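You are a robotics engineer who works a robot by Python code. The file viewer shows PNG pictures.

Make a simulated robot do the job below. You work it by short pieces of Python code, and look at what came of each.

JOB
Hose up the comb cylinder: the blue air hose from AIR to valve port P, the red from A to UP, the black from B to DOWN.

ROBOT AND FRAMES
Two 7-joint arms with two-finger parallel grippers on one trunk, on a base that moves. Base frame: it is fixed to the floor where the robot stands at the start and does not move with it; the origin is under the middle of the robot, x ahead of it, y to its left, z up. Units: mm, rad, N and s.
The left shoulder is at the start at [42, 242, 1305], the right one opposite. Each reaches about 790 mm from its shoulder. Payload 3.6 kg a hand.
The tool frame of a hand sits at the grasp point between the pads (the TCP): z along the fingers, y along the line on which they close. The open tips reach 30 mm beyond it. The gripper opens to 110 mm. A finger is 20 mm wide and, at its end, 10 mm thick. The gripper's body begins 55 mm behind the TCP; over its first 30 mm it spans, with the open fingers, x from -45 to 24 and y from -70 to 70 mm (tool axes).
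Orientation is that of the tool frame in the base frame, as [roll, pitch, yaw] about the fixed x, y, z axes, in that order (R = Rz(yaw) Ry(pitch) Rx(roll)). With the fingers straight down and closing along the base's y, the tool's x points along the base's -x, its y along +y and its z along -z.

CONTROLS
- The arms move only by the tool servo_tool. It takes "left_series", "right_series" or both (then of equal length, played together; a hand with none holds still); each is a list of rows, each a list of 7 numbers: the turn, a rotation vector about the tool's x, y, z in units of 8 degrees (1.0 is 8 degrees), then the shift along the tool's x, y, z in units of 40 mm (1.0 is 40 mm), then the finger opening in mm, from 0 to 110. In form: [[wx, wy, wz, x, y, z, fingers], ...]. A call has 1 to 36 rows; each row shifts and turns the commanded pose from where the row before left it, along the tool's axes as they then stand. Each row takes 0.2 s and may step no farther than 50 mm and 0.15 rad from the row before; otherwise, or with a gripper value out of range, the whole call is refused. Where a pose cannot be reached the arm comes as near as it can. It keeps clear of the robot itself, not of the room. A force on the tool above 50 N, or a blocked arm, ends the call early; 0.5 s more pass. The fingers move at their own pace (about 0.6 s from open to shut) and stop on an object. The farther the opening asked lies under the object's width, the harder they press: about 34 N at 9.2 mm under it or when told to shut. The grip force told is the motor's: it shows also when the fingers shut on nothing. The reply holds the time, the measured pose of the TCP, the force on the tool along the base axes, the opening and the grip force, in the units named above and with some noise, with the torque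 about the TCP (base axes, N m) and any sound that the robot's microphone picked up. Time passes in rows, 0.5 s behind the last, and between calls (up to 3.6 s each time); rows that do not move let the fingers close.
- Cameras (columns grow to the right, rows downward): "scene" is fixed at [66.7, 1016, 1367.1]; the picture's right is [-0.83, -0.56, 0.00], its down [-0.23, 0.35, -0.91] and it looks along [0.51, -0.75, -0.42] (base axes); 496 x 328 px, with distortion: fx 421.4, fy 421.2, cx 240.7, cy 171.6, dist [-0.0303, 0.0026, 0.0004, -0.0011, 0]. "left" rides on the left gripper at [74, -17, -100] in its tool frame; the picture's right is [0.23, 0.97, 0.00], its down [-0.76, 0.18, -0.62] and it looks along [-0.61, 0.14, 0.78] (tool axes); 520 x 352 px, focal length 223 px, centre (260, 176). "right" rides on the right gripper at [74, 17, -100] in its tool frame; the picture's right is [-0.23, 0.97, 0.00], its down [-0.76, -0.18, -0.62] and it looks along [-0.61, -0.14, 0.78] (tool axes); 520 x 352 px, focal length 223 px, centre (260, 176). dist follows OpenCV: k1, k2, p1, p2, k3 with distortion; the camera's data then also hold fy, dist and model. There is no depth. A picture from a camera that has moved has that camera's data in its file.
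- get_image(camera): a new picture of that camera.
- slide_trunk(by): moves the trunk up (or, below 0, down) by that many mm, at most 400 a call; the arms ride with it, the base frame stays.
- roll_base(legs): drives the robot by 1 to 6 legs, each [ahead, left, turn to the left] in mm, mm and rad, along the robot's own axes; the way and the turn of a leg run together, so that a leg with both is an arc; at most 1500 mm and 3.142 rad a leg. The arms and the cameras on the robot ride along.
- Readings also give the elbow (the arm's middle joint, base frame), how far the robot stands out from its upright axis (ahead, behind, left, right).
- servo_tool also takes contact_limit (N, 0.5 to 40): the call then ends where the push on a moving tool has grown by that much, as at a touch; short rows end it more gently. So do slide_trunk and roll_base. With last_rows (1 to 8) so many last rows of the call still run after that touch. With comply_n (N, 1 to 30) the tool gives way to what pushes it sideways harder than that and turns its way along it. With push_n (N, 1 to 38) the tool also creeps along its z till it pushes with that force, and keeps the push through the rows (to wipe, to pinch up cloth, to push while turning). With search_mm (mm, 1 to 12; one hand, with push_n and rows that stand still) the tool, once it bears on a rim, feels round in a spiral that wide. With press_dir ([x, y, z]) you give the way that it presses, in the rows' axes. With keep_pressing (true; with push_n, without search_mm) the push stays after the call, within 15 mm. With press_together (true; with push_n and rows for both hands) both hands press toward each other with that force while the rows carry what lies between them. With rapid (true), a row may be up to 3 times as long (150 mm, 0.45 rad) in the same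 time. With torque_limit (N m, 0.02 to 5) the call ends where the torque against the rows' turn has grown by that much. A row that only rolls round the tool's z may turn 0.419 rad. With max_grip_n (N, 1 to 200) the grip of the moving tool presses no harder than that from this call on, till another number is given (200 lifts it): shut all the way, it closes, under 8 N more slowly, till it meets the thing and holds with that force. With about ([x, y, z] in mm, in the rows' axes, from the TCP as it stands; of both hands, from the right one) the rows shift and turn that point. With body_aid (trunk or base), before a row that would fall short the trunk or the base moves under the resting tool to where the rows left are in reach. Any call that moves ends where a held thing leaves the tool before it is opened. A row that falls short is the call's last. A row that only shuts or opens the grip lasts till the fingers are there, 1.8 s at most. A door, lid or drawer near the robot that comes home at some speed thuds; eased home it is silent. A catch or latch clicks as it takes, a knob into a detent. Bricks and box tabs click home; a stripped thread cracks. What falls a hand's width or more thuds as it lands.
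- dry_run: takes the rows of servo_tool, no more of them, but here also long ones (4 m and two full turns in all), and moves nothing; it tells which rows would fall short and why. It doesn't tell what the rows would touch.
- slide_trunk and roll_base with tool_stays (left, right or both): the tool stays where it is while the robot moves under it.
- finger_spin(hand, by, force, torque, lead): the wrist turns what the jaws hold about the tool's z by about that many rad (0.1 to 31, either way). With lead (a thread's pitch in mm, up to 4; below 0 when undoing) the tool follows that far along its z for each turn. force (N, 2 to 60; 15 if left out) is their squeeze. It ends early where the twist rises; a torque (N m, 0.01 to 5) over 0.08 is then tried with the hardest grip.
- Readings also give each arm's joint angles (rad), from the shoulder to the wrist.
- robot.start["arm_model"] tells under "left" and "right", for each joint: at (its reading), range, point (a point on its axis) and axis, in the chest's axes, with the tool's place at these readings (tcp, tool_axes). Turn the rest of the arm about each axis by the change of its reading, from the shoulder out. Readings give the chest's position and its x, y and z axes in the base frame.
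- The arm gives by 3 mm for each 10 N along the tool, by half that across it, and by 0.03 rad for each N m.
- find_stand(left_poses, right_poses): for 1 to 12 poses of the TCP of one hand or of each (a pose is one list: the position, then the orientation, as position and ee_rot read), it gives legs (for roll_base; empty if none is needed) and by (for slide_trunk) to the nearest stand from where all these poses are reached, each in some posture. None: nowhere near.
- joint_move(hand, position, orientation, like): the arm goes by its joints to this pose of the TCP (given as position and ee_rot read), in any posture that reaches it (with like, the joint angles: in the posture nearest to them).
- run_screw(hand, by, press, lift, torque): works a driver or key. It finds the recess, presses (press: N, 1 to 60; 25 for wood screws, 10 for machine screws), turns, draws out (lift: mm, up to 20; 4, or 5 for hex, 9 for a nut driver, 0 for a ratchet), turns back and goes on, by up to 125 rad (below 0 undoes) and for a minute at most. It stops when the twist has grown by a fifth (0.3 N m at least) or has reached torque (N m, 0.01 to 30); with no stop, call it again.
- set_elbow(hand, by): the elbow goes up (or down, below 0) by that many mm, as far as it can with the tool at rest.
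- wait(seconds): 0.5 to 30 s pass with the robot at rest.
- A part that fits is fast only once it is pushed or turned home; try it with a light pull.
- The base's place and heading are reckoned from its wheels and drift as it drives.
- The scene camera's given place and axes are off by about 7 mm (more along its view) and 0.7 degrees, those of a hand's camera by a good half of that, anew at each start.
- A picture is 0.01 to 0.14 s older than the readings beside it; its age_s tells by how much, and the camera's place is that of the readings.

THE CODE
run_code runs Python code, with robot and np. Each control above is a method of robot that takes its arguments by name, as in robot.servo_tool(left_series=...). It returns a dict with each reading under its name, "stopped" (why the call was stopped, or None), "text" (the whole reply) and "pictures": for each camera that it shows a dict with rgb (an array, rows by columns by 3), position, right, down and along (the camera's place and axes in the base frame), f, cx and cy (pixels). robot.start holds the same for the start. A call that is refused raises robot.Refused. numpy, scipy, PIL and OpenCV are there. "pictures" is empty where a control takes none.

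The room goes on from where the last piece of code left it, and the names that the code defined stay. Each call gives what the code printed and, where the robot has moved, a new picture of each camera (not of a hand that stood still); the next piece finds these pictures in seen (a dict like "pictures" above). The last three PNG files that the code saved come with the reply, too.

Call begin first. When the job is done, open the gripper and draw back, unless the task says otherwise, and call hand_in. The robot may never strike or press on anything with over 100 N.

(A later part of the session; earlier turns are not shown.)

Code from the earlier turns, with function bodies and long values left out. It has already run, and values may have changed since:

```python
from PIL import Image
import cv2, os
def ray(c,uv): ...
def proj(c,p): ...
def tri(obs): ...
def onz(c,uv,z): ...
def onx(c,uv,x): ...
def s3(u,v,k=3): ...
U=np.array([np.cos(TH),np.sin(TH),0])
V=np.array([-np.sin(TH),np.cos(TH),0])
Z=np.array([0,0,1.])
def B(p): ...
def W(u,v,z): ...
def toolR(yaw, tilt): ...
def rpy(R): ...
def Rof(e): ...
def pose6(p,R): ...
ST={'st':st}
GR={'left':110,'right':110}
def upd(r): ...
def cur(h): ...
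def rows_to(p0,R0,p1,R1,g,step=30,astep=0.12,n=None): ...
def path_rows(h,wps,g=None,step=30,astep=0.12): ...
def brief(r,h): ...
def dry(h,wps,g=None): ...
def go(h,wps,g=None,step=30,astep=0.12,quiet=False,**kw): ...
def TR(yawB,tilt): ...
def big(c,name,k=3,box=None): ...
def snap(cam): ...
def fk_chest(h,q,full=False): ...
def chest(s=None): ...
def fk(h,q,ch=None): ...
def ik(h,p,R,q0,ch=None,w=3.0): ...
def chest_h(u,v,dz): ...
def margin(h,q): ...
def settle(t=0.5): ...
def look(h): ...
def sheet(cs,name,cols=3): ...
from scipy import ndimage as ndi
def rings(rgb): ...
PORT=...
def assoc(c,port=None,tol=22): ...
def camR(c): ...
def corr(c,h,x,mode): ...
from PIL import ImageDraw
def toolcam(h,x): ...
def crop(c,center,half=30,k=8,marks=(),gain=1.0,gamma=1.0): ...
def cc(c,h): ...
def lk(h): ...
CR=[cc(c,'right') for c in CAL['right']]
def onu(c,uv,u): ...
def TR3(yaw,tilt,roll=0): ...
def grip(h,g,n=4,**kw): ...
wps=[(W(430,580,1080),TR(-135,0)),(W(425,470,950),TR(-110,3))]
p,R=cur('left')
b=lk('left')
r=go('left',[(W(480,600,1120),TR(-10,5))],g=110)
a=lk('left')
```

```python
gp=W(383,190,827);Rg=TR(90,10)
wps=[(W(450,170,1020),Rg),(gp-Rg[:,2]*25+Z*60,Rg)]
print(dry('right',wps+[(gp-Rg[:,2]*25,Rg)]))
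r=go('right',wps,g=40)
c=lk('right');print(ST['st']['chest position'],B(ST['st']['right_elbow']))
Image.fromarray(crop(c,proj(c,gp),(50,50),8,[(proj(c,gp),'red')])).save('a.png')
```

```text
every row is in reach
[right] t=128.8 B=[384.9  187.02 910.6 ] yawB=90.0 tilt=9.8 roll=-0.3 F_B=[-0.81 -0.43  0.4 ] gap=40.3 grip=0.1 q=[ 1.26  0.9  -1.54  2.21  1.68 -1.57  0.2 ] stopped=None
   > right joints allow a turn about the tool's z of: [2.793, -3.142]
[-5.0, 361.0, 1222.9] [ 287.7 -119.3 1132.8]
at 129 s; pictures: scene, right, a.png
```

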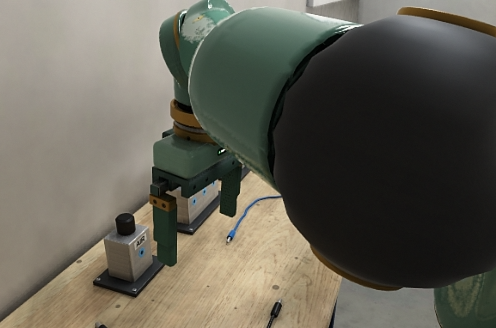

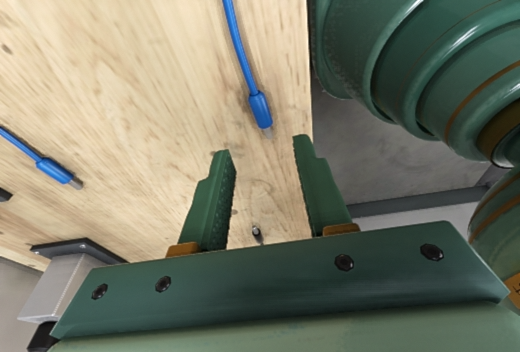

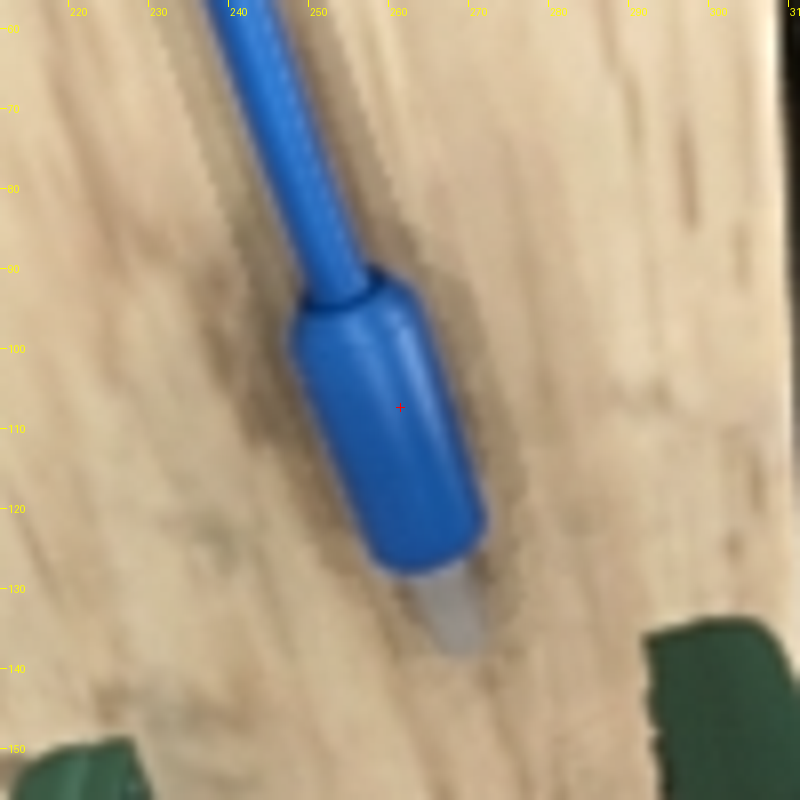

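```python
from scipy.optimize import minimize
def projs(c,P):
    q=P-c['position'];z=q@c['along']
    return np.stack([c['cx']+c['f']*(q@c['right'])/z,c['cy']+c['f']*(q@c['down'])/z],-1)
def circ(o,d,r,n=24):
    a=np.cross(d,Z if abs(d[2])<.9 else U);a/=np.linalg.norm(a);b=np.cross(d,a);t=np.linspace(0,2*np.pi,n,endpoint=False)
    return o+r*(np.outer(np.cos(t),a)+np.outer(np.sin(t),b))
SLEEVE=[(0,7.5),(26.5,7.5),(30,5)];STEM=[(-16,3.2),(-14.5,4),(0,4)]
def hull(c,f,d,prof):   # f: centre of the sleeve's front face, d: pointing direction
    P=np.vstack([circ(f-d*s,d,r) for s,r in prof]);return cv2.convexHull(projs(c,P).astype(np.float32))[:,0]
def colmask(rgb,col):
    a=rgb.astype(float);r,g,b=a[...,0],a[...,1],a[...,2]
    if col=='blue': return np.clip(((b-r)/(b+r+20)+0.12)/0.5,0,1)
    if col=='red': return np.clip(((r-g)/(r+g+20)-0.1)/0.4,0,1)
    return np.clip((125-a.mean(2))/70,0,1)*np.clip(1-((g-r)/(g+r+10)-.04)/.08,0,1)
def dirB(yaw,pitch=0): 
    y,p=np.radians(yaw),np.radians(pitch);return np.cos(p)*(np.cos(y)*U+np.sin(y)*V)+np.sin(p)*Z
def edge_score(M,H):
    e=np.roll(H,-1,0)-H;L=np.linalg.norm(e,axis=1);cs=np.r_[0,np.cumsum(L)];t=np.linspace(0,cs[-1],120,endpoint=False)
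    i=np.clip(np.searchsorted(cs,t,side='right')-1,0,len(H)-1);P=H[i]+e[i]*((t-cs[i])/np.maximum(L[i],1e-9))[:,None]
    n=np.stack([e[i,1],-e[i,0]],1)/np.maximum(L[i],1e-9)[:,None]
    if ((P-H.mean(0))*n).sum()<0:n=-n
    s=0
    for w in(.7,1.5,3):
        s+=(ndi.map_coordinates(M,(P-w*n)[:,::-1].T,order=1,mode='nearest')-ndi.map_coordinates(M,(P+w*n)[:,::-1].T,order=1,mode='nearest')).mean()
    return s/3
def fitplug(c,col,f0,yaw0,z=827,span=9,yspan=16):
    M=colmask(c['rgb'],col);b=B(f0)
    def cost(x): return -edge_score(M,hull(c,W(x[0],x[1],z),dirB(x[2]),SLEEVE))
    g=[(b[0]+i,b[1]+j,yaw0+k) for i in np.arange(-span,span+1,3) for j in np.arange(-span,span+1,3) for k in np.arange(-yspan,yspan+1,8)]
    x0=np.array(min(g,key=cost))
    s=minimize(cost,x0,method='Nelder-Mead',options=dict(initial_simplex=np.vstack([x0,x0+np.diag([1.5,1.5,4])]),xatol=.03,fatol=1e-4))
    print('plug front',s.x[:2],'yaw %.1f score %.2f'%(s.x[2],-s.fun))
    return W(s.x[0],s.x[1],z),s.x[2]
def overlay(c,f,d,half=40,k=8,extra=(),gamma=.8,center=None):
    ce=proj(c,f) if center is None else center
    im=Image.fromarray(crop(c,ce,half,k,extra,gamma=gamma));dr=ImageDraw.Draw(im)
    hw,hh=(half,half) if np.isscalar(half) else half
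    o=np.array([int(round(ce[0]))-hw,int(round(ce[1]))-hh])
    for prof in(SLEEVE,STEM):
        H=(hull(c,f,d,prof)-o+.5)*k;dr.line([tuple(x) for x in np.vstack([H,H[:1]])],fill=(0,255,0))
    return np.array(im)
f,yw=fitplug(c,'blue',gp+V*15,90)
sheet([overlay(c,f,dirB(yw))],'a',1)
```

```text
plug front [383.4  205.84] yaw 94.6 score 0.69
at 129 s; pictures: a.png
```

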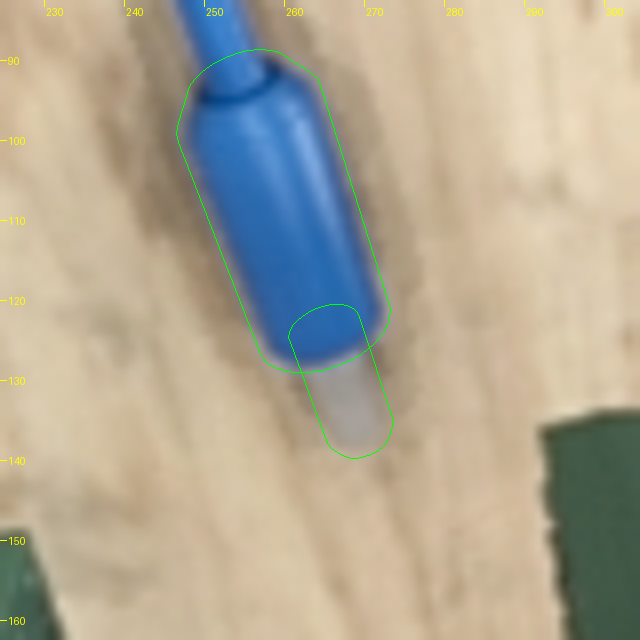

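```python
SLEEVE=[(0,7.05),(26.5,7.05),(29.5,4.6)];STEM=[(-15.5,3.1),(-14,3.9),(0,3.9)]
TILT=10;BACK=16.5
def grasp_pose(f,yw,tilt=TILT):
    R=TR(yw,tilt);return f-dirB(yw)*BACK-R[:,2]*25.0,R
def precise(h,p,R,tol=0.7,n=3,**kw):
    for i in range(n):
        r=go(h,[(p,R)],quiet=True,**kw)
        if r['stopped']: break
        settle();e=cur(h)[0]-p
        if np.abs(e).max()<tol: break
    print('  at err',B(cur(h)[0]-p),'after',i+1)
def descend(h,col,f,yw,tilt=TILT):
    p,R=grasp_pose(f,yw,tilt)
    r=go(h,[(p+Z*22,R)],g=32,step=15,quiet=True);c=lk(h)
    f,yw=fitplug(c,col,f,yw,span=3,yspan=8);o1=overlay(c,f,dirB(yw))
    p,R=grasp_pose(f,yw,tilt)
    r=go(h,[(p+Z*7,R)],step=4,contact_limit=4,quiet=True)
    if r['stopped']: return f,yw,[o1]
    settle()
    r=go(h,[(p-Z*4,R)],step=1.0,contact_limit=2.5)
    c=lk(h);print('err',B(cur(h)[0]-p))
    f,yw=fitplug(c,col,f,yw,span=3,yspan=8);tp,tR=cur(h);print('front in tool',tR.T@(f-tp))
    return f,yw,[o1,overlay(c,f,dirB(yw))]
f,yw,ims=descend('right','blue',f,yw);sheet(ims,'a',2)
```

```text
plug front [383.54 204.09] yaw 94.6 score 0.73
[right] t=134.8 B=[383.39 183.88 851.2 ] yawB=94.8 tilt=10.2 roll=0.1 F_B=[0.75 0.14 1.6 ] gap=32.2 grip=0.3 q=[ 1.14  0.88 -1.56  2.12  1.55 -1.48  0.03] stopped=stopped in row 9 (right hand): the force on the tool changed by as much as was asked; the commanded pose now lies on the row's line, as far along as the tool got
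   > right joints allow a turn about the tool's z of: [2.967, -2.967]
   > stopped in row 9 (right hand): the force on the tool changed by as much as was asked; the commanded pose now lies on the row's line, as far along as the tool got
err [-1.84  0.56 -0.42]
plug front [384.08 204.75] yaw 93.9 score 0.64
front in tool [-16.13  -2.51  27.48]
at 135 s; pictures: scene, right, a.png
```

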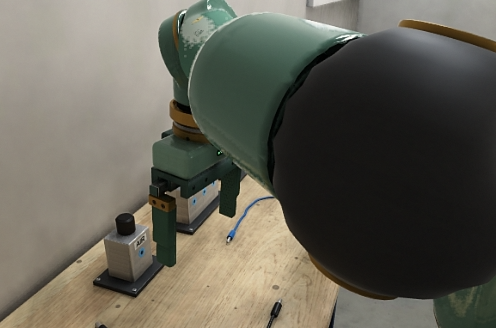

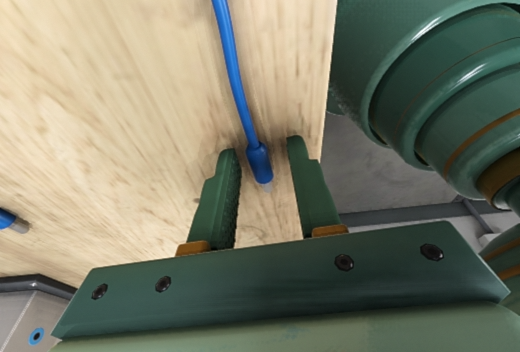

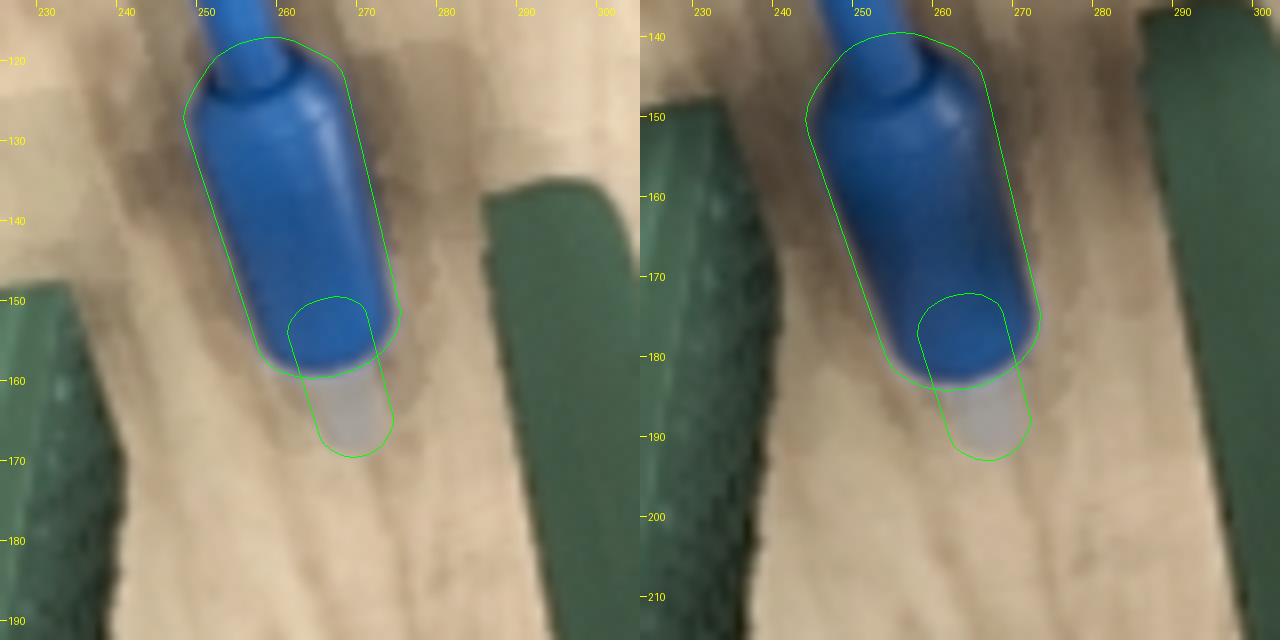

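```python
grip('right',0)
p,R=cur('right')
r=go('right',[(p+Z*50,R)],step=10)
a=lk('right')
wps=[(W(470,320,930),TR(50,10))]
print(dry('right',wps))
r=go('right',wps,step=15,astep=.08)
r=go('left',[(W(560,620,1060),TR(-75,5))])
b=lk('right');c=lk('left');sheet([a,b,c],'a',3)
```

```text
[right] t=136.4 B=[382.89 183.48 851.2 ] yawB=94.8 tilt=10.2 roll=0.1 F_B=[0.68 0.77 1.6 ] gap=11.7 grip=34.2 q=[ 1.14  0.88 -1.56  2.12  1.55 -1.48  0.03] stopped=None
   > right joints allow a turn about the tool's z of: [2.967, -2.967]
[right] t=137.8 B=[383.39 184.8  899.5 ] yawB=94.8 tilt=10.2 roll=0.1 F_B=[-0.42  0.4  -0.6 ] gap=11.7 grip=34.5 q=[ 1.25  0.9  -1.53  2.2   1.7  -1.57  0.1 ] stopped=None
   > right joints allow a turn about the tool's z of: [2.793, -3.142]
every row is in reach
[right] t=141.0 B=[471.8  319.35 930.3 ] yawB=49.5 tilt=10.2 roll=-0.4 F_B=[-0.7  -0.87  0.3 ] gap=11.7 grip=34.0 q=[ 1.43  0.4  -1.58  1.83  1.7  -1.66  1.07] stopped=None
   > right joints allow a turn about the tool's z of: [1.92, -4.014]
[left] t=143.5 B=[ 560.16  618.11 1059.6 ] yawB=-75.0 tilt=4.9 roll=-0.2 F_B=[ 0.17 -0.14  0.5 ] gap=109.5 grip=0.0 q=[ 1.82  0.85 -1.64  1.58  2.28 -1.84  0.01] stopped=None
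   > left joints allow a turn about the tool's z of: [3.665, -3.316]
at 144 s; pictures: scene, right, left, a.png
```

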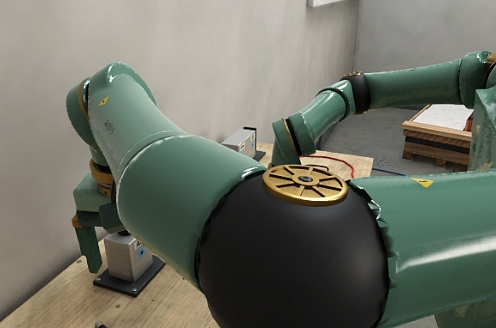

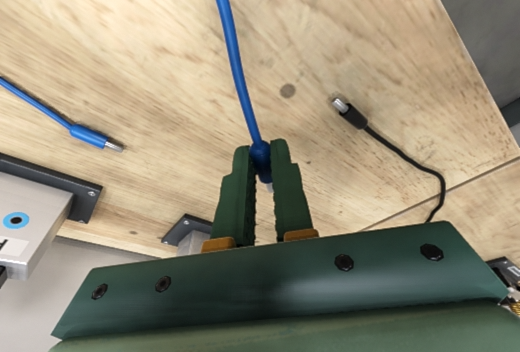

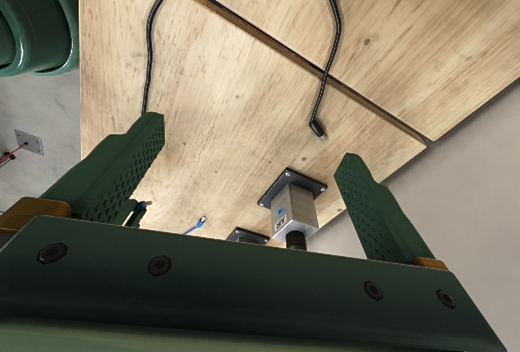

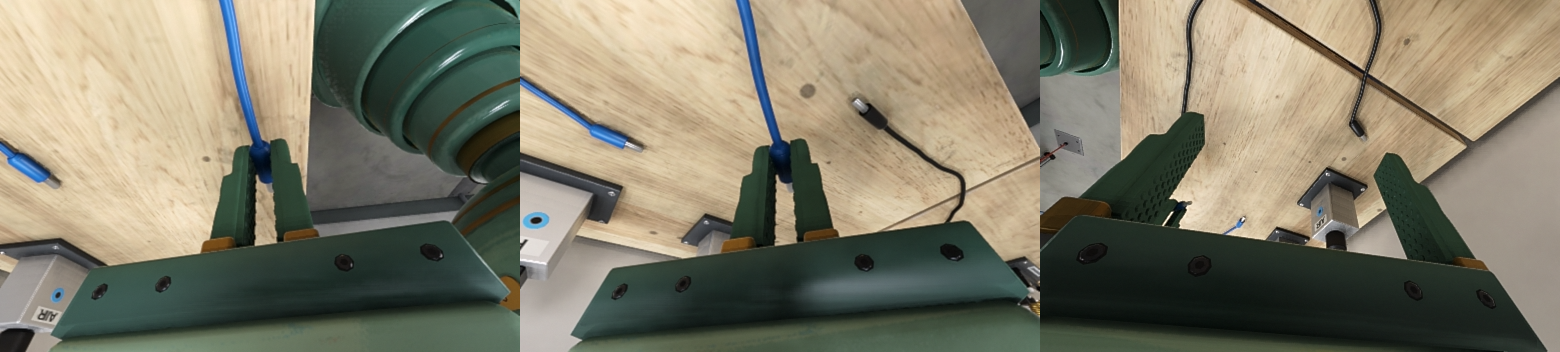

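```python
r=upd(robot.slide_trunk(by=-120,tool_stays='both'));brief(r,'right');print(r['chest position'])
YAW=-0.7
Ri=TR(YAW,TILT)
def ins_pose(port,gap,R,ftool):   # ftool: sleeve front in the tool frame; gap: tip to face
    return PORT[port]-dirB(YAW)*(15.5+gap)-R@ftool
FT=np.array([-16.1,0,27.5])
wps=[(W(570,390,925),TR(15,10)),(ins_pose('AIR',30,Ri,FT),Ri)]
print(dry('right',wps+[(ins_pose('AIR',-16,Ri,FT),Ri)]))
r=go('right',wps,step=15,astep=.08)
q,e=ik('left',W(680,540,900),TR(-90,40),np.array(ST['st']['left_joint angles']));print(q,e,[B(x).round() for x in fk('left',q)[2]])
print(dry('left',[(W(680,560,980),TR(-90,30)),(W(680,540,900),TR(-90,40))]))
a=lk('right');big(a,'a',2)
```

```text
[right] t=147.0 B=[472.12 319.39 930.8 ] yawB=49.8 tilt=9.9 roll=-0.4 F_B=[-0.44  0.3  -0.5 ] gap=11.7 grip=34.0 q=[ 1.81  0.42 -1.5   2.03  2.06 -1.83  1.31] stopped=None
[36.0, 369.7, 1099.2]
every row is in reach
[right] t=150.5 B=[646.69 404.11 902.4 ] yawB=-0.7 tilt=9.9 roll=0.2 F_B=[-0.53  0.83 -0.1 ] gap=11.8 grip=33.8 q=[ 1.82 -0.12 -1.6   0.92  1.99 -1.75  1.59] stopped=None
   > right joints allow a turn about the tool's z of: [1.745, -4.538]
[ 1.62  0.62 -1.37  1.04  2.51 -1.57 -0.79] 0.0839504763888357 [array([ 135.,  526., 1095.]), array([ 136.,  594., 1095.]), array([ 211.,  648., 1081.]), array([ 404.,  750., 1050.]), array([ 500.,  740., 1045.]), array([ 680.,  662., 1046.]), array([ 680.,  627., 1003.])]
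every row is in reach
at 151 s; pictures: scene, right, a.png
```

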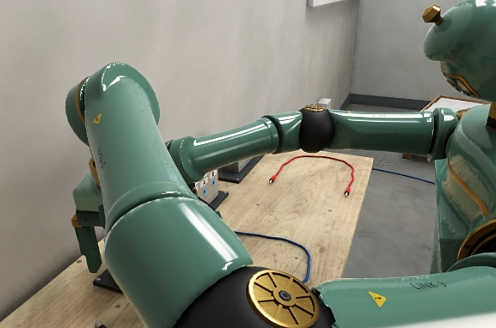

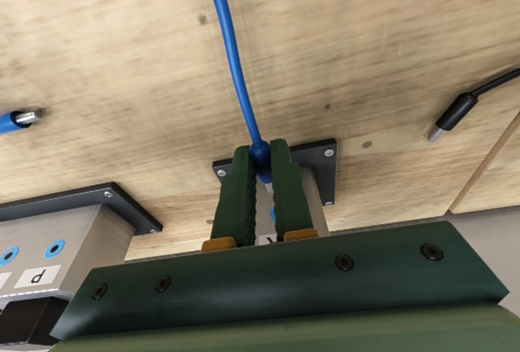

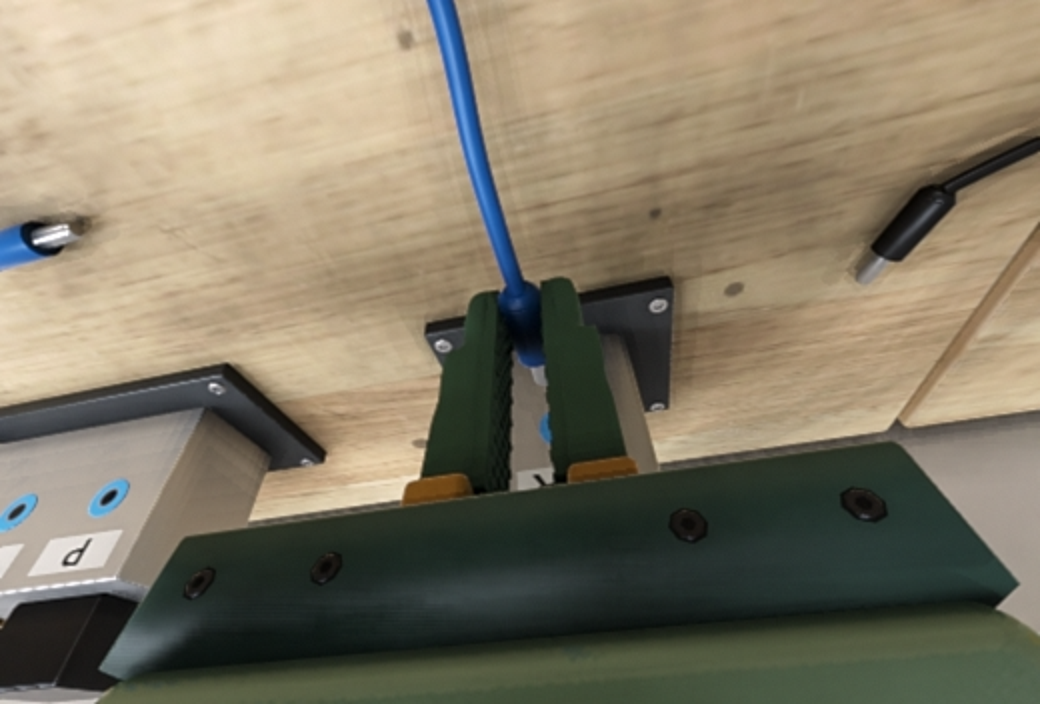

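```python
r=go('left',[(W(660,560,980),TR(-75,30)),(W(665,530,900),TR(-72,40))],step=20)
b=lk('left');tp,tR=cur('right');f=tp+tR@FT
big(b,'a',2)
sheet([overlay(b,f,dirB(YAW),(70,45),8,[(proj(b,PORT['AIR']),'red')],center=proj(b,f+U*15))],'b',1)
```

```text
[left] t=153.8 B=[663.72 528.47 901.1 ] yawB=-72.1 tilt=39.8 roll=-0.0 F_B=[-1.25 -0.54  0.6 ] gap=109.5 grip=0.1 q=[ 1.56  0.77 -1.33  1.41  2.18 -1.25 -0.4 ] stopped=None
   > left joints allow a turn about the tool's z of: [2.793, -3.84]
at 154 s; pictures: scene, left, a.png, b.png
```

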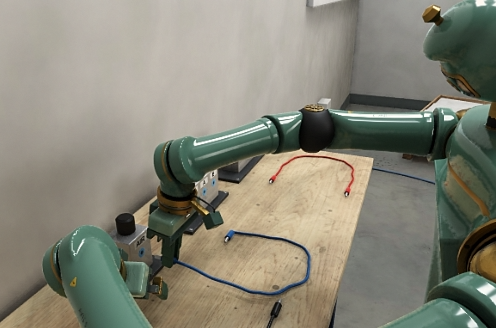

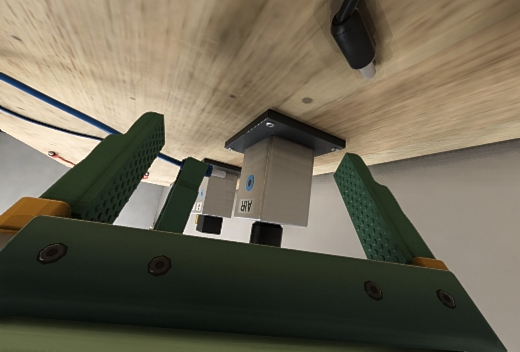

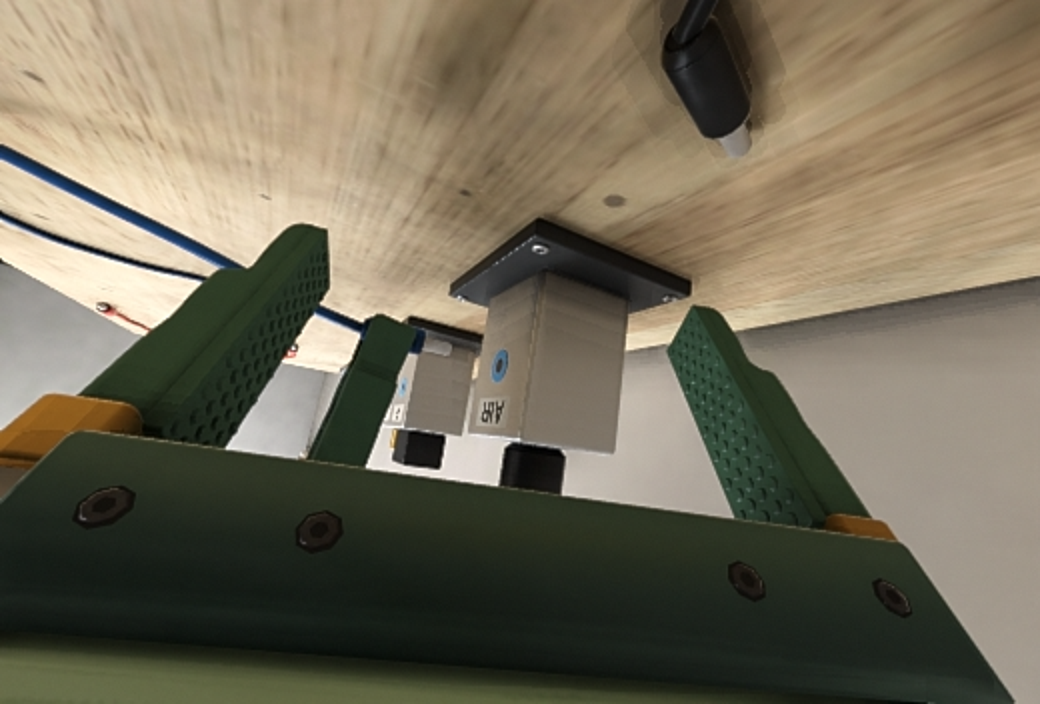

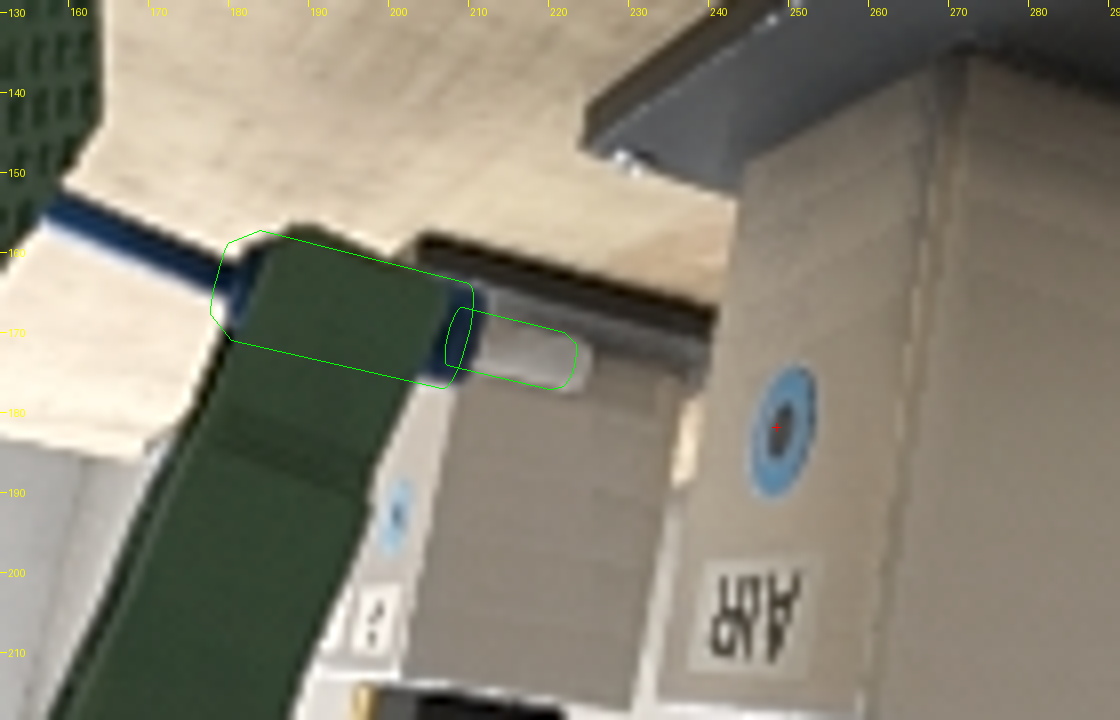

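```python
rr=[]
for cs in CR:
    for k,(uv,ax,d) in assoc(cs,tol=5).items():
        P=projs(cs,circ(PORT[k],dirB(YAW),10,48)).astype(np.float32);e=cv2.fitEllipse(P);rr.append(10*np.sqrt(np.prod(ax)/np.prod(e[1])))
print('ring r',np.mean(rr),np.std(rr));RR=float(np.mean(rr))
def overlay2(c,f,d,port,half=(45,40),k=9,gamma=.75,center=None):
    ce=proj(c,f+d*5) if center is None else center
    im=Image.fromarray(overlay(c,f,d,half,k,gamma=gamma,center=ce));dr=ImageDraw.Draw(im)
    o=np.array([int(round(ce[0]))-half[0],int(round(ce[1]))-half[1]])
    for r_ in(RR,4):
        H=(projs(c,circ(port,dirB(YAW),r_,36))-o+.5)*k;dr.line([tuple(x) for x in np.vstack([H,H[:1]])],fill=(255,0,0))
    return np.array(im)
def both(h,port,FT,DT=None):
    settle();o='left' if h=='right' else 'right'
    a=cc(snap(h),h);b=cc(snap(o),o);tp,tR=cur(h);f=tp+tR@FT;d=tR@(DT if DT is not None else DT0)
    print('tip-port (B)',B(f+d*15.5-PORT[port]))
    sheet([overlay2(a,f,d,PORT[port]),overlay2(b,f,d,PORT[port])],'a',2);return a,b
DT0=TR(0,TILT).T@dirB(0)
FT=FT+DT0*1.0
precise('right',ins_pose('AIR',4,Ri,FT),Ri,step=8,contact_limit=5)
a,b=both('right','AIR',FT)
```

```text
ring r 9.24680590875521 0.1951347261892255
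  at err [ 0.55 -0.48  0.23] after 3
tip-port (B) [-3.32 -0.56  0.43]
at 159 s; pictures: scene, right, a.png
```

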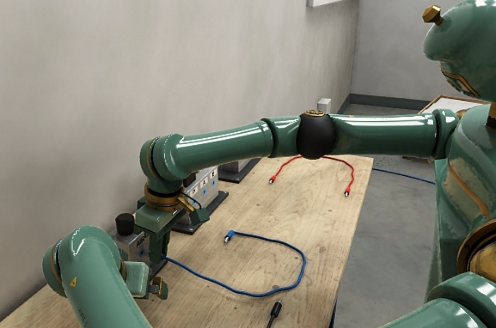

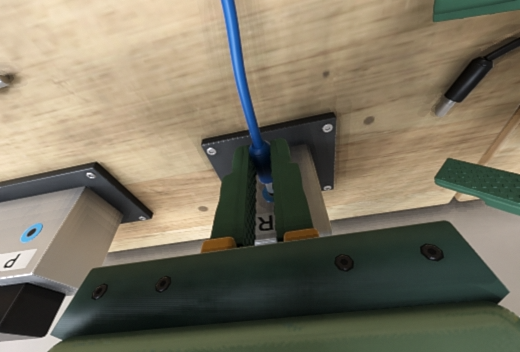

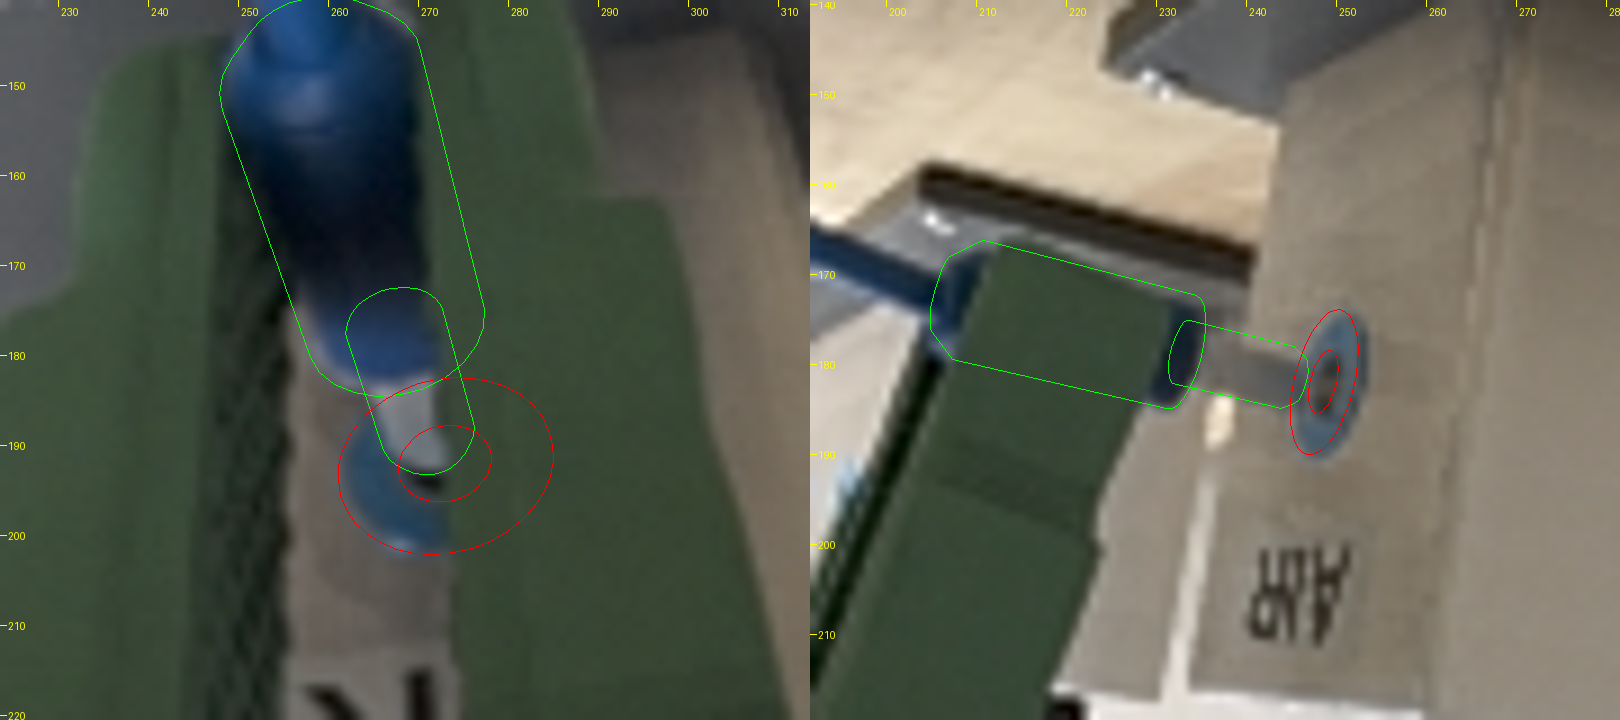

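```python
def nudge(h,dB,step=1.0,**kw):
    p,R=cur(h);d=dirB(YAW)*dB[0]+dirB(YAW+90)*dB[1]+Z*dB[2]
    return go(h,[(p+d,R)],step=step,**kw)
def tiperr(h,port):
    tp,tR=cur(h);e=tp+tR@(FT+DT0*15.5)-PORT[port];return np.array([e@dirB(YAW),e@dirB(YAW+90),e[2]])
r=nudge('right',[1,0.5,0],quiet=True)
r=nudge('right',[10,0,0],contact_limit=8);print(tiperr('right','AIR'),r['right_moment'])
a,b=both('right','AIR',FT);brief(ST['st'],'right')
```

```text
[right] t=162.1 B=[682.04 406.   904.2 ] yawB=-0.6 tilt=9.7 roll=0.0 F_B=[-4.77  0.65 -4.2 ] gap=11.5 grip=34.3 q=[ 1.8  -0.28 -1.55  0.51  1.97 -1.75  1.34] stopped=None
   > right joints allow a turn about the tool's z of: [1.745, -4.363]
[ 5.62  0.65 -0.28] [-0.01, 0.28, 0.01]
tip-port (B) [ 5.73  0.56 -0.28]
[right] t=162.6 B=[682.14 405.98 904.2 ] yawB=-0.6 tilt=9.7 roll=0.0 F_B=[-5.46  0.8  -2.  ] gap=11.5 grip=34.1 q=[ 1.8  -0.28 -1.55  0.51  1.97 -1.75  1.34] stopped=None
at 163 s; pictures: scene, right, a.png
```

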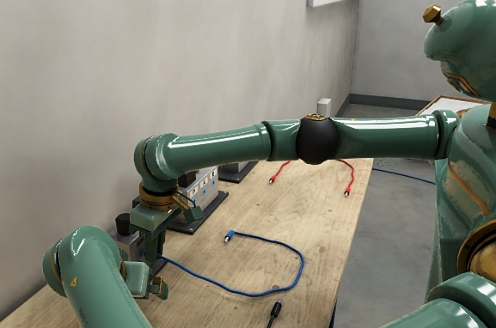

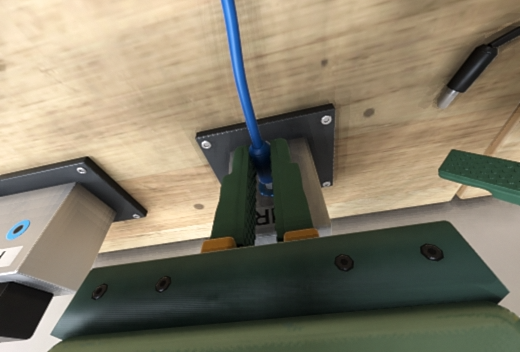

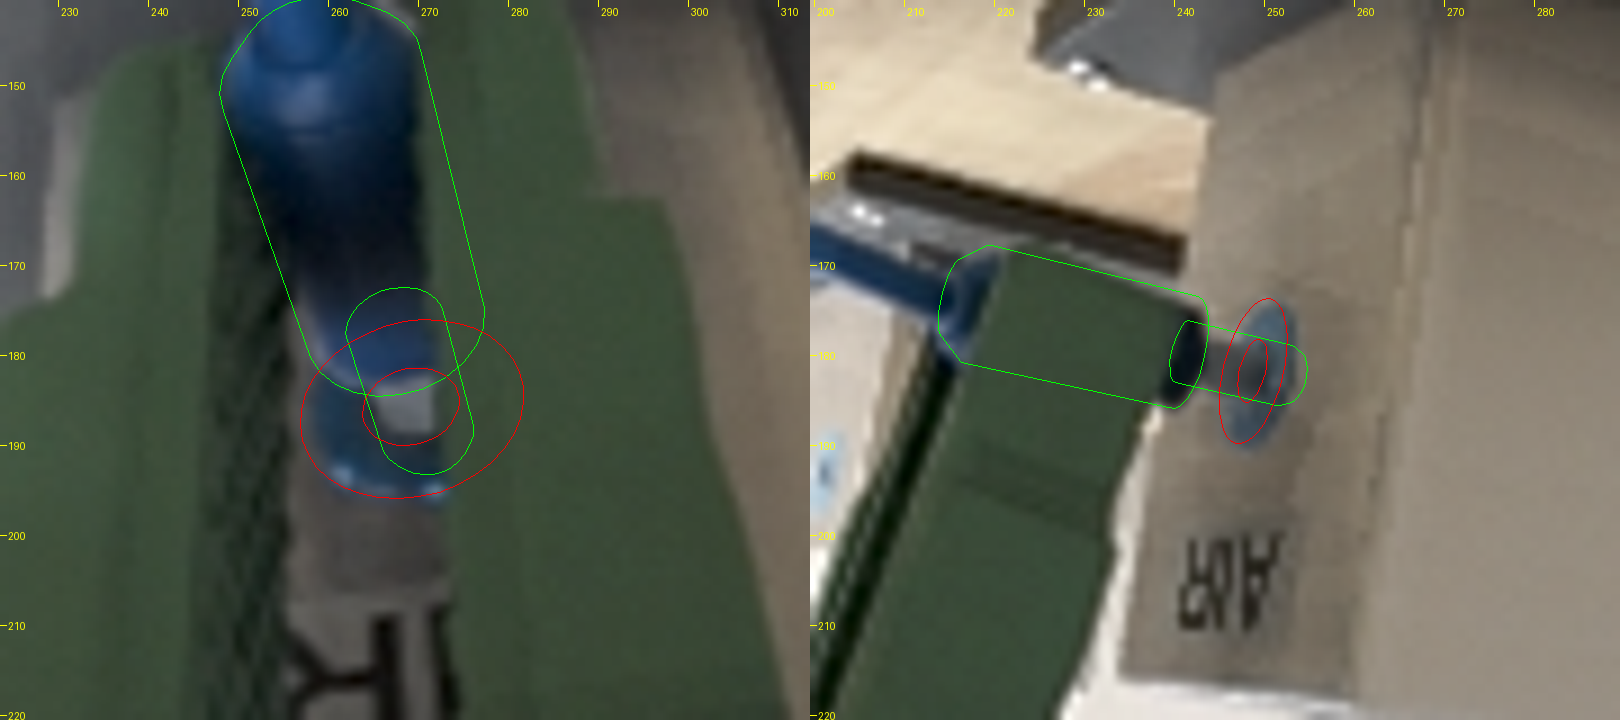

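```python
r=nudge('right',[13,0,0],contact_limit=20);print(tiperr('right','AIR'),r['right_moment'])
a,b=both('right','AIR',FT);brief(ST['st'],'right')
```

```text
[right] t=165.7 B=[690.25 405.62 904.9 ] yawB=-0.4 tilt=9.8 roll=0.1 F_B=[-11.31   0.25   0.  ] gap=11.5 grip=34.4 q=[ 1.8  -0.42 -1.53  0.2   1.95 -1.72  1.16] stopped=None
   > right joints allow a turn about the tool's z of: [1.745, -4.189]
[13.89  0.57  0.5 ] [-0.02, 0.28, 0.02]
tip-port (B) [13.89  0.4   0.5 ]
[right] t=166.2 B=[690.25 405.62 904.9 ] yawB=-0.4 tilt=9.8 roll=0.1 F_B=[-10.68  -0.6    1.2 ] gap=11.5 grip=34.0 q=[ 1.8  -0.42 -1.53  0.2   1.95 -1.72  1.15] stopped=None
at 166 s; pictures: scene, right, a.png
```

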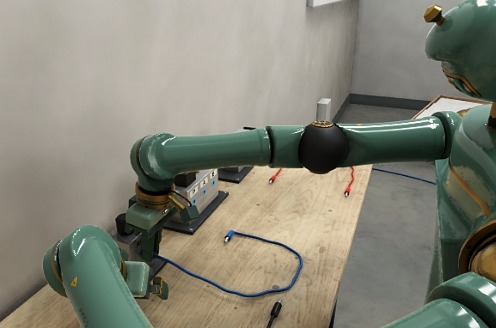

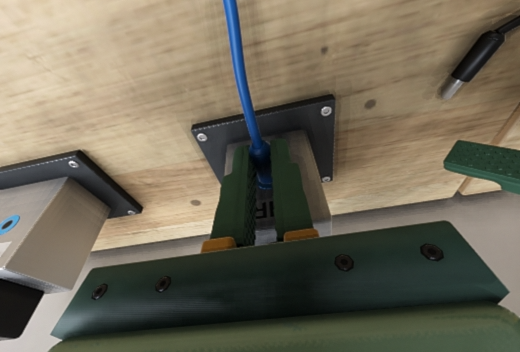

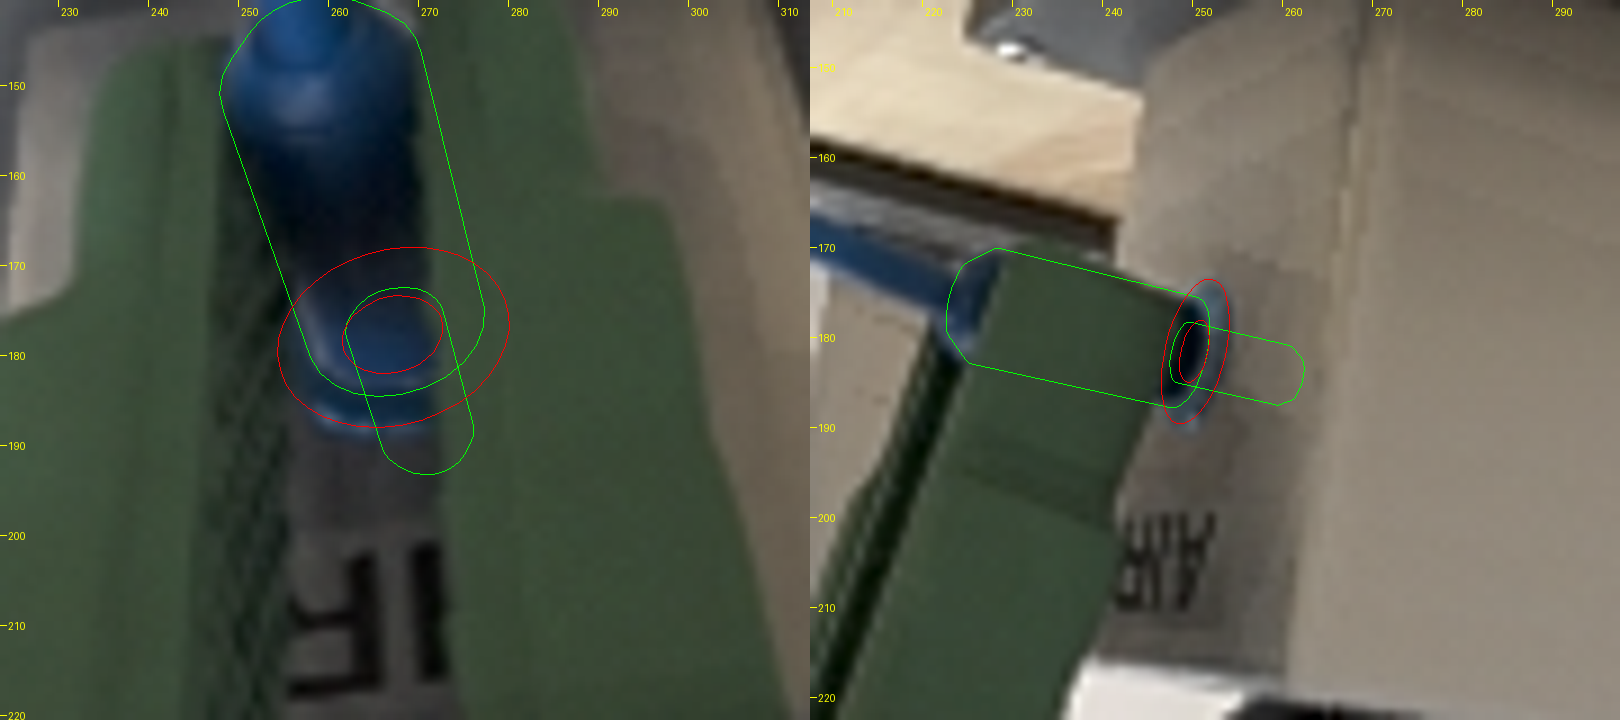

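```python
p_in,R_in=cur('right')
r=nudge('right',[-1.5,0,0]);
grip('right',30)
r=nudge('right',[-8,0,0],step=2)
r=upd(robot.roll_base(legs=[[0,70,0]],tool_stays='both'));brief(r,'right');print(B(r['robot x, y, heading']))
r=upd(robot.slide_trunk(by=-30,tool_stays='both'));brief(r,'right');print(r['chest position'])
settle();a=cc(snap('right'),'right');b=cc(snap('left'),'left');f=PORT['AIR']-dirB(YAW)*1.6
sheet([overlay2(a,f,dirB(YAW),PORT['AIR']),overlay2(b,f,dirB(YAW),PORT['AIR'])],'a',2)
```

```text
[right] t=167.1 B=[690.37 405.69 905.  ] yawB=-0.6 tilt=9.8 roll=0.1 F_B=[-10.2    0.21   0.5 ] gap=11.5 grip=33.7 q=[ 1.81 -0.39 -1.58  0.28  2.   -1.72  1.2 ] stopped=None
   > right joints allow a turn about the tool's z of: [1.745, -4.189]
[right] t=169.1 B=[690.67 405.63 904.7 ] yawB=-0.7 tilt=9.4 roll=-0.0 F_B=[ 0.35 -0.28 -0.3 ] gap=29.7 grip=0.1 q=[ 1.81 -0.4  -1.57  0.25  2.   -1.73  1.19] stopped=None
   > right joints allow a turn about the tool's z of: [1.745, -4.189]
[right] t=170.1 B=[685.12 405.12 904.1 ] yawB=-0.7 tilt=10.2 roll=0.3 F_B=[ 0.25 -0.26  0.1 ] gap=29.7 grip=0.0 q=[ 1.82 -0.28 -1.59  0.52  1.99 -1.72  1.33] stopped=None
   > right joints allow a turn about the tool's z of: [1.745, -4.363]
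[right] t=172.2 B=[686.01 402.66 903.  ] yawB=-0.7 tilt=10.1 roll=0.4 F_B=[-0.48 -0.3  -1.  ] gap=29.7 grip=0.1 q=[ 1.82  0.02 -1.59  0.92  1.98 -1.74  1.44] stopped=None
[ 29.9  421.32   0.2 ]
[right] t=173.5 B=[684.82 403.75 903.2 ] yawB=-0.7 tilt=10.2 roll=0.4 F_B=[-0.01 -0.51 -0.1 ] gap=29.7 grip=0.0 q=[ 1.91  0.06 -1.57  1.01  2.04 -1.81  1.52] stopped=None
[37.0, 439.0, 1067.8]
at 174 s; pictures: scene, right, a.png
```

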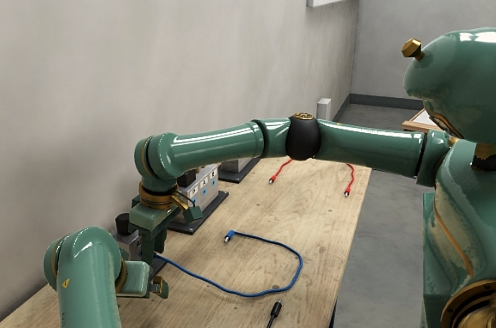

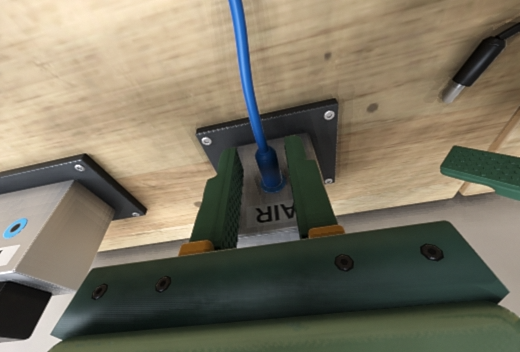

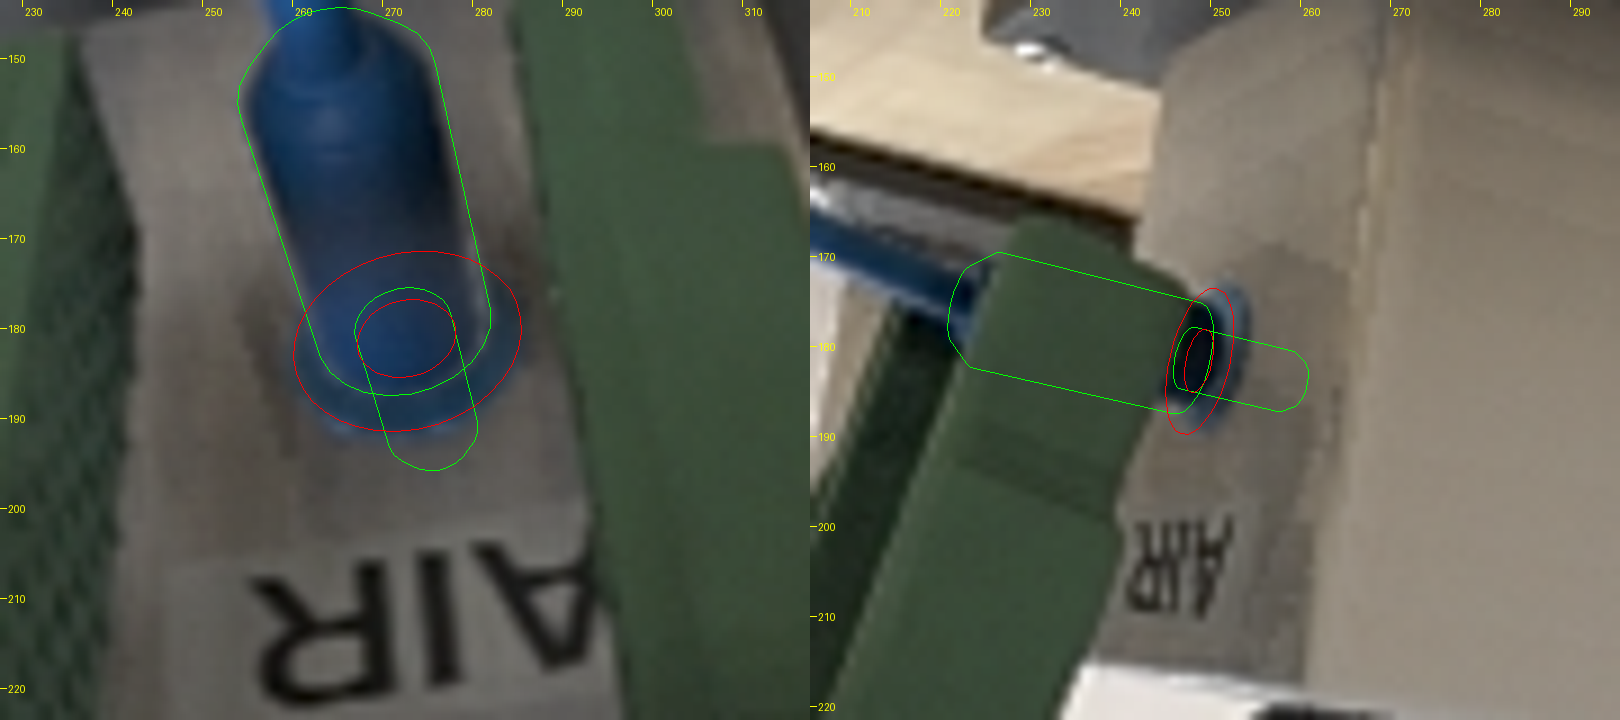

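```python
precise('right',W(688,405.4,904.2),Ri,step=2,contact_limit=5,tol=.6)
r=grip('right',0)
def pushlog(h,port,steps,flim=28,d=1.5):
    for i in range(steps):
        r=upd(robot.servo_tool(**{h+'_series':[[0,0,0]+list(map(float,DT0*d/40))+[GR[h]]]+[[0,0,0,0,0,0,GR[h]]]*2}))
        F=np.array(r[h+'_contact_force']);Fb=np.array([F@dirB(YAW),F@dirB(YAW+90),F[2]])
        extra=[l for l in r['text'].split('\n') if not l.startswith(('clock','left','right','trunk travel','robot x','stands out','chest '))]
        print(i,tiperr(h,port),Fb,r[h+'_finger_gap'],extra)
        if r['stopped'] or abs(Fb[0])>flim or np.abs(Fb[1:]).max()>15: break
    return r
r=pushlog('right','AIR',10,flim=26)
settle();a=cc(snap('right'),'right');b=cc(snap('left'),'left');f=PORT['AIR']
sheet([overlay2(a,f,dirB(YAW),PORT['AIR']),overlay2(b,f,dirB(YAW),PORT['AIR'])],'a',2)
```

```text
at err [-0.27  1.29 -0.2 ] after 3
[right] t=179.2 B=[687.09 406.11 903.5 ] yawB=-0.7 tilt=10.0 roll=0.1 F_B=[-0.17 -1.7  -0.8 ] gap=11.7 grip=34.0 q=[ 1.91  0.04 -1.57  0.98  2.05 -1.81  1.52] stopped=None
   > right joints allow a turn about the tool's z of: [1.571, -4.538]
0 [10.91  0.71 -0.77] [-5.41 -1.42  0.1 ] 11.7 []
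1 [10.92  0.7  -0.82] [-8.41 -2.12 -0.1 ] 11.7 []
2 [12.15  0.79  0.5 ] [-12.73  -2.75   0.1 ] 11.7 ['heard: snap']
3 [12.95  0.62 -0.6 ] [-12.64  -3.79   0.2 ] 11.7 []
4 [13.27  0.52 -0.71] [-17.6   -5.01   0.5 ] 11.7 []
5 [13.37  0.56 -0.61] [-22.21  -3.63   0.4 ] 11.7 []
6 [13.29  0.52 -0.72] [-25.8   -6.15   0.7 ] 11.7 []
7 [13.5   1.14  0.2 ] [-31.42  -6.62   0.  ] 11.7 []
at 185 s; pictures: scene, right, a.png
```

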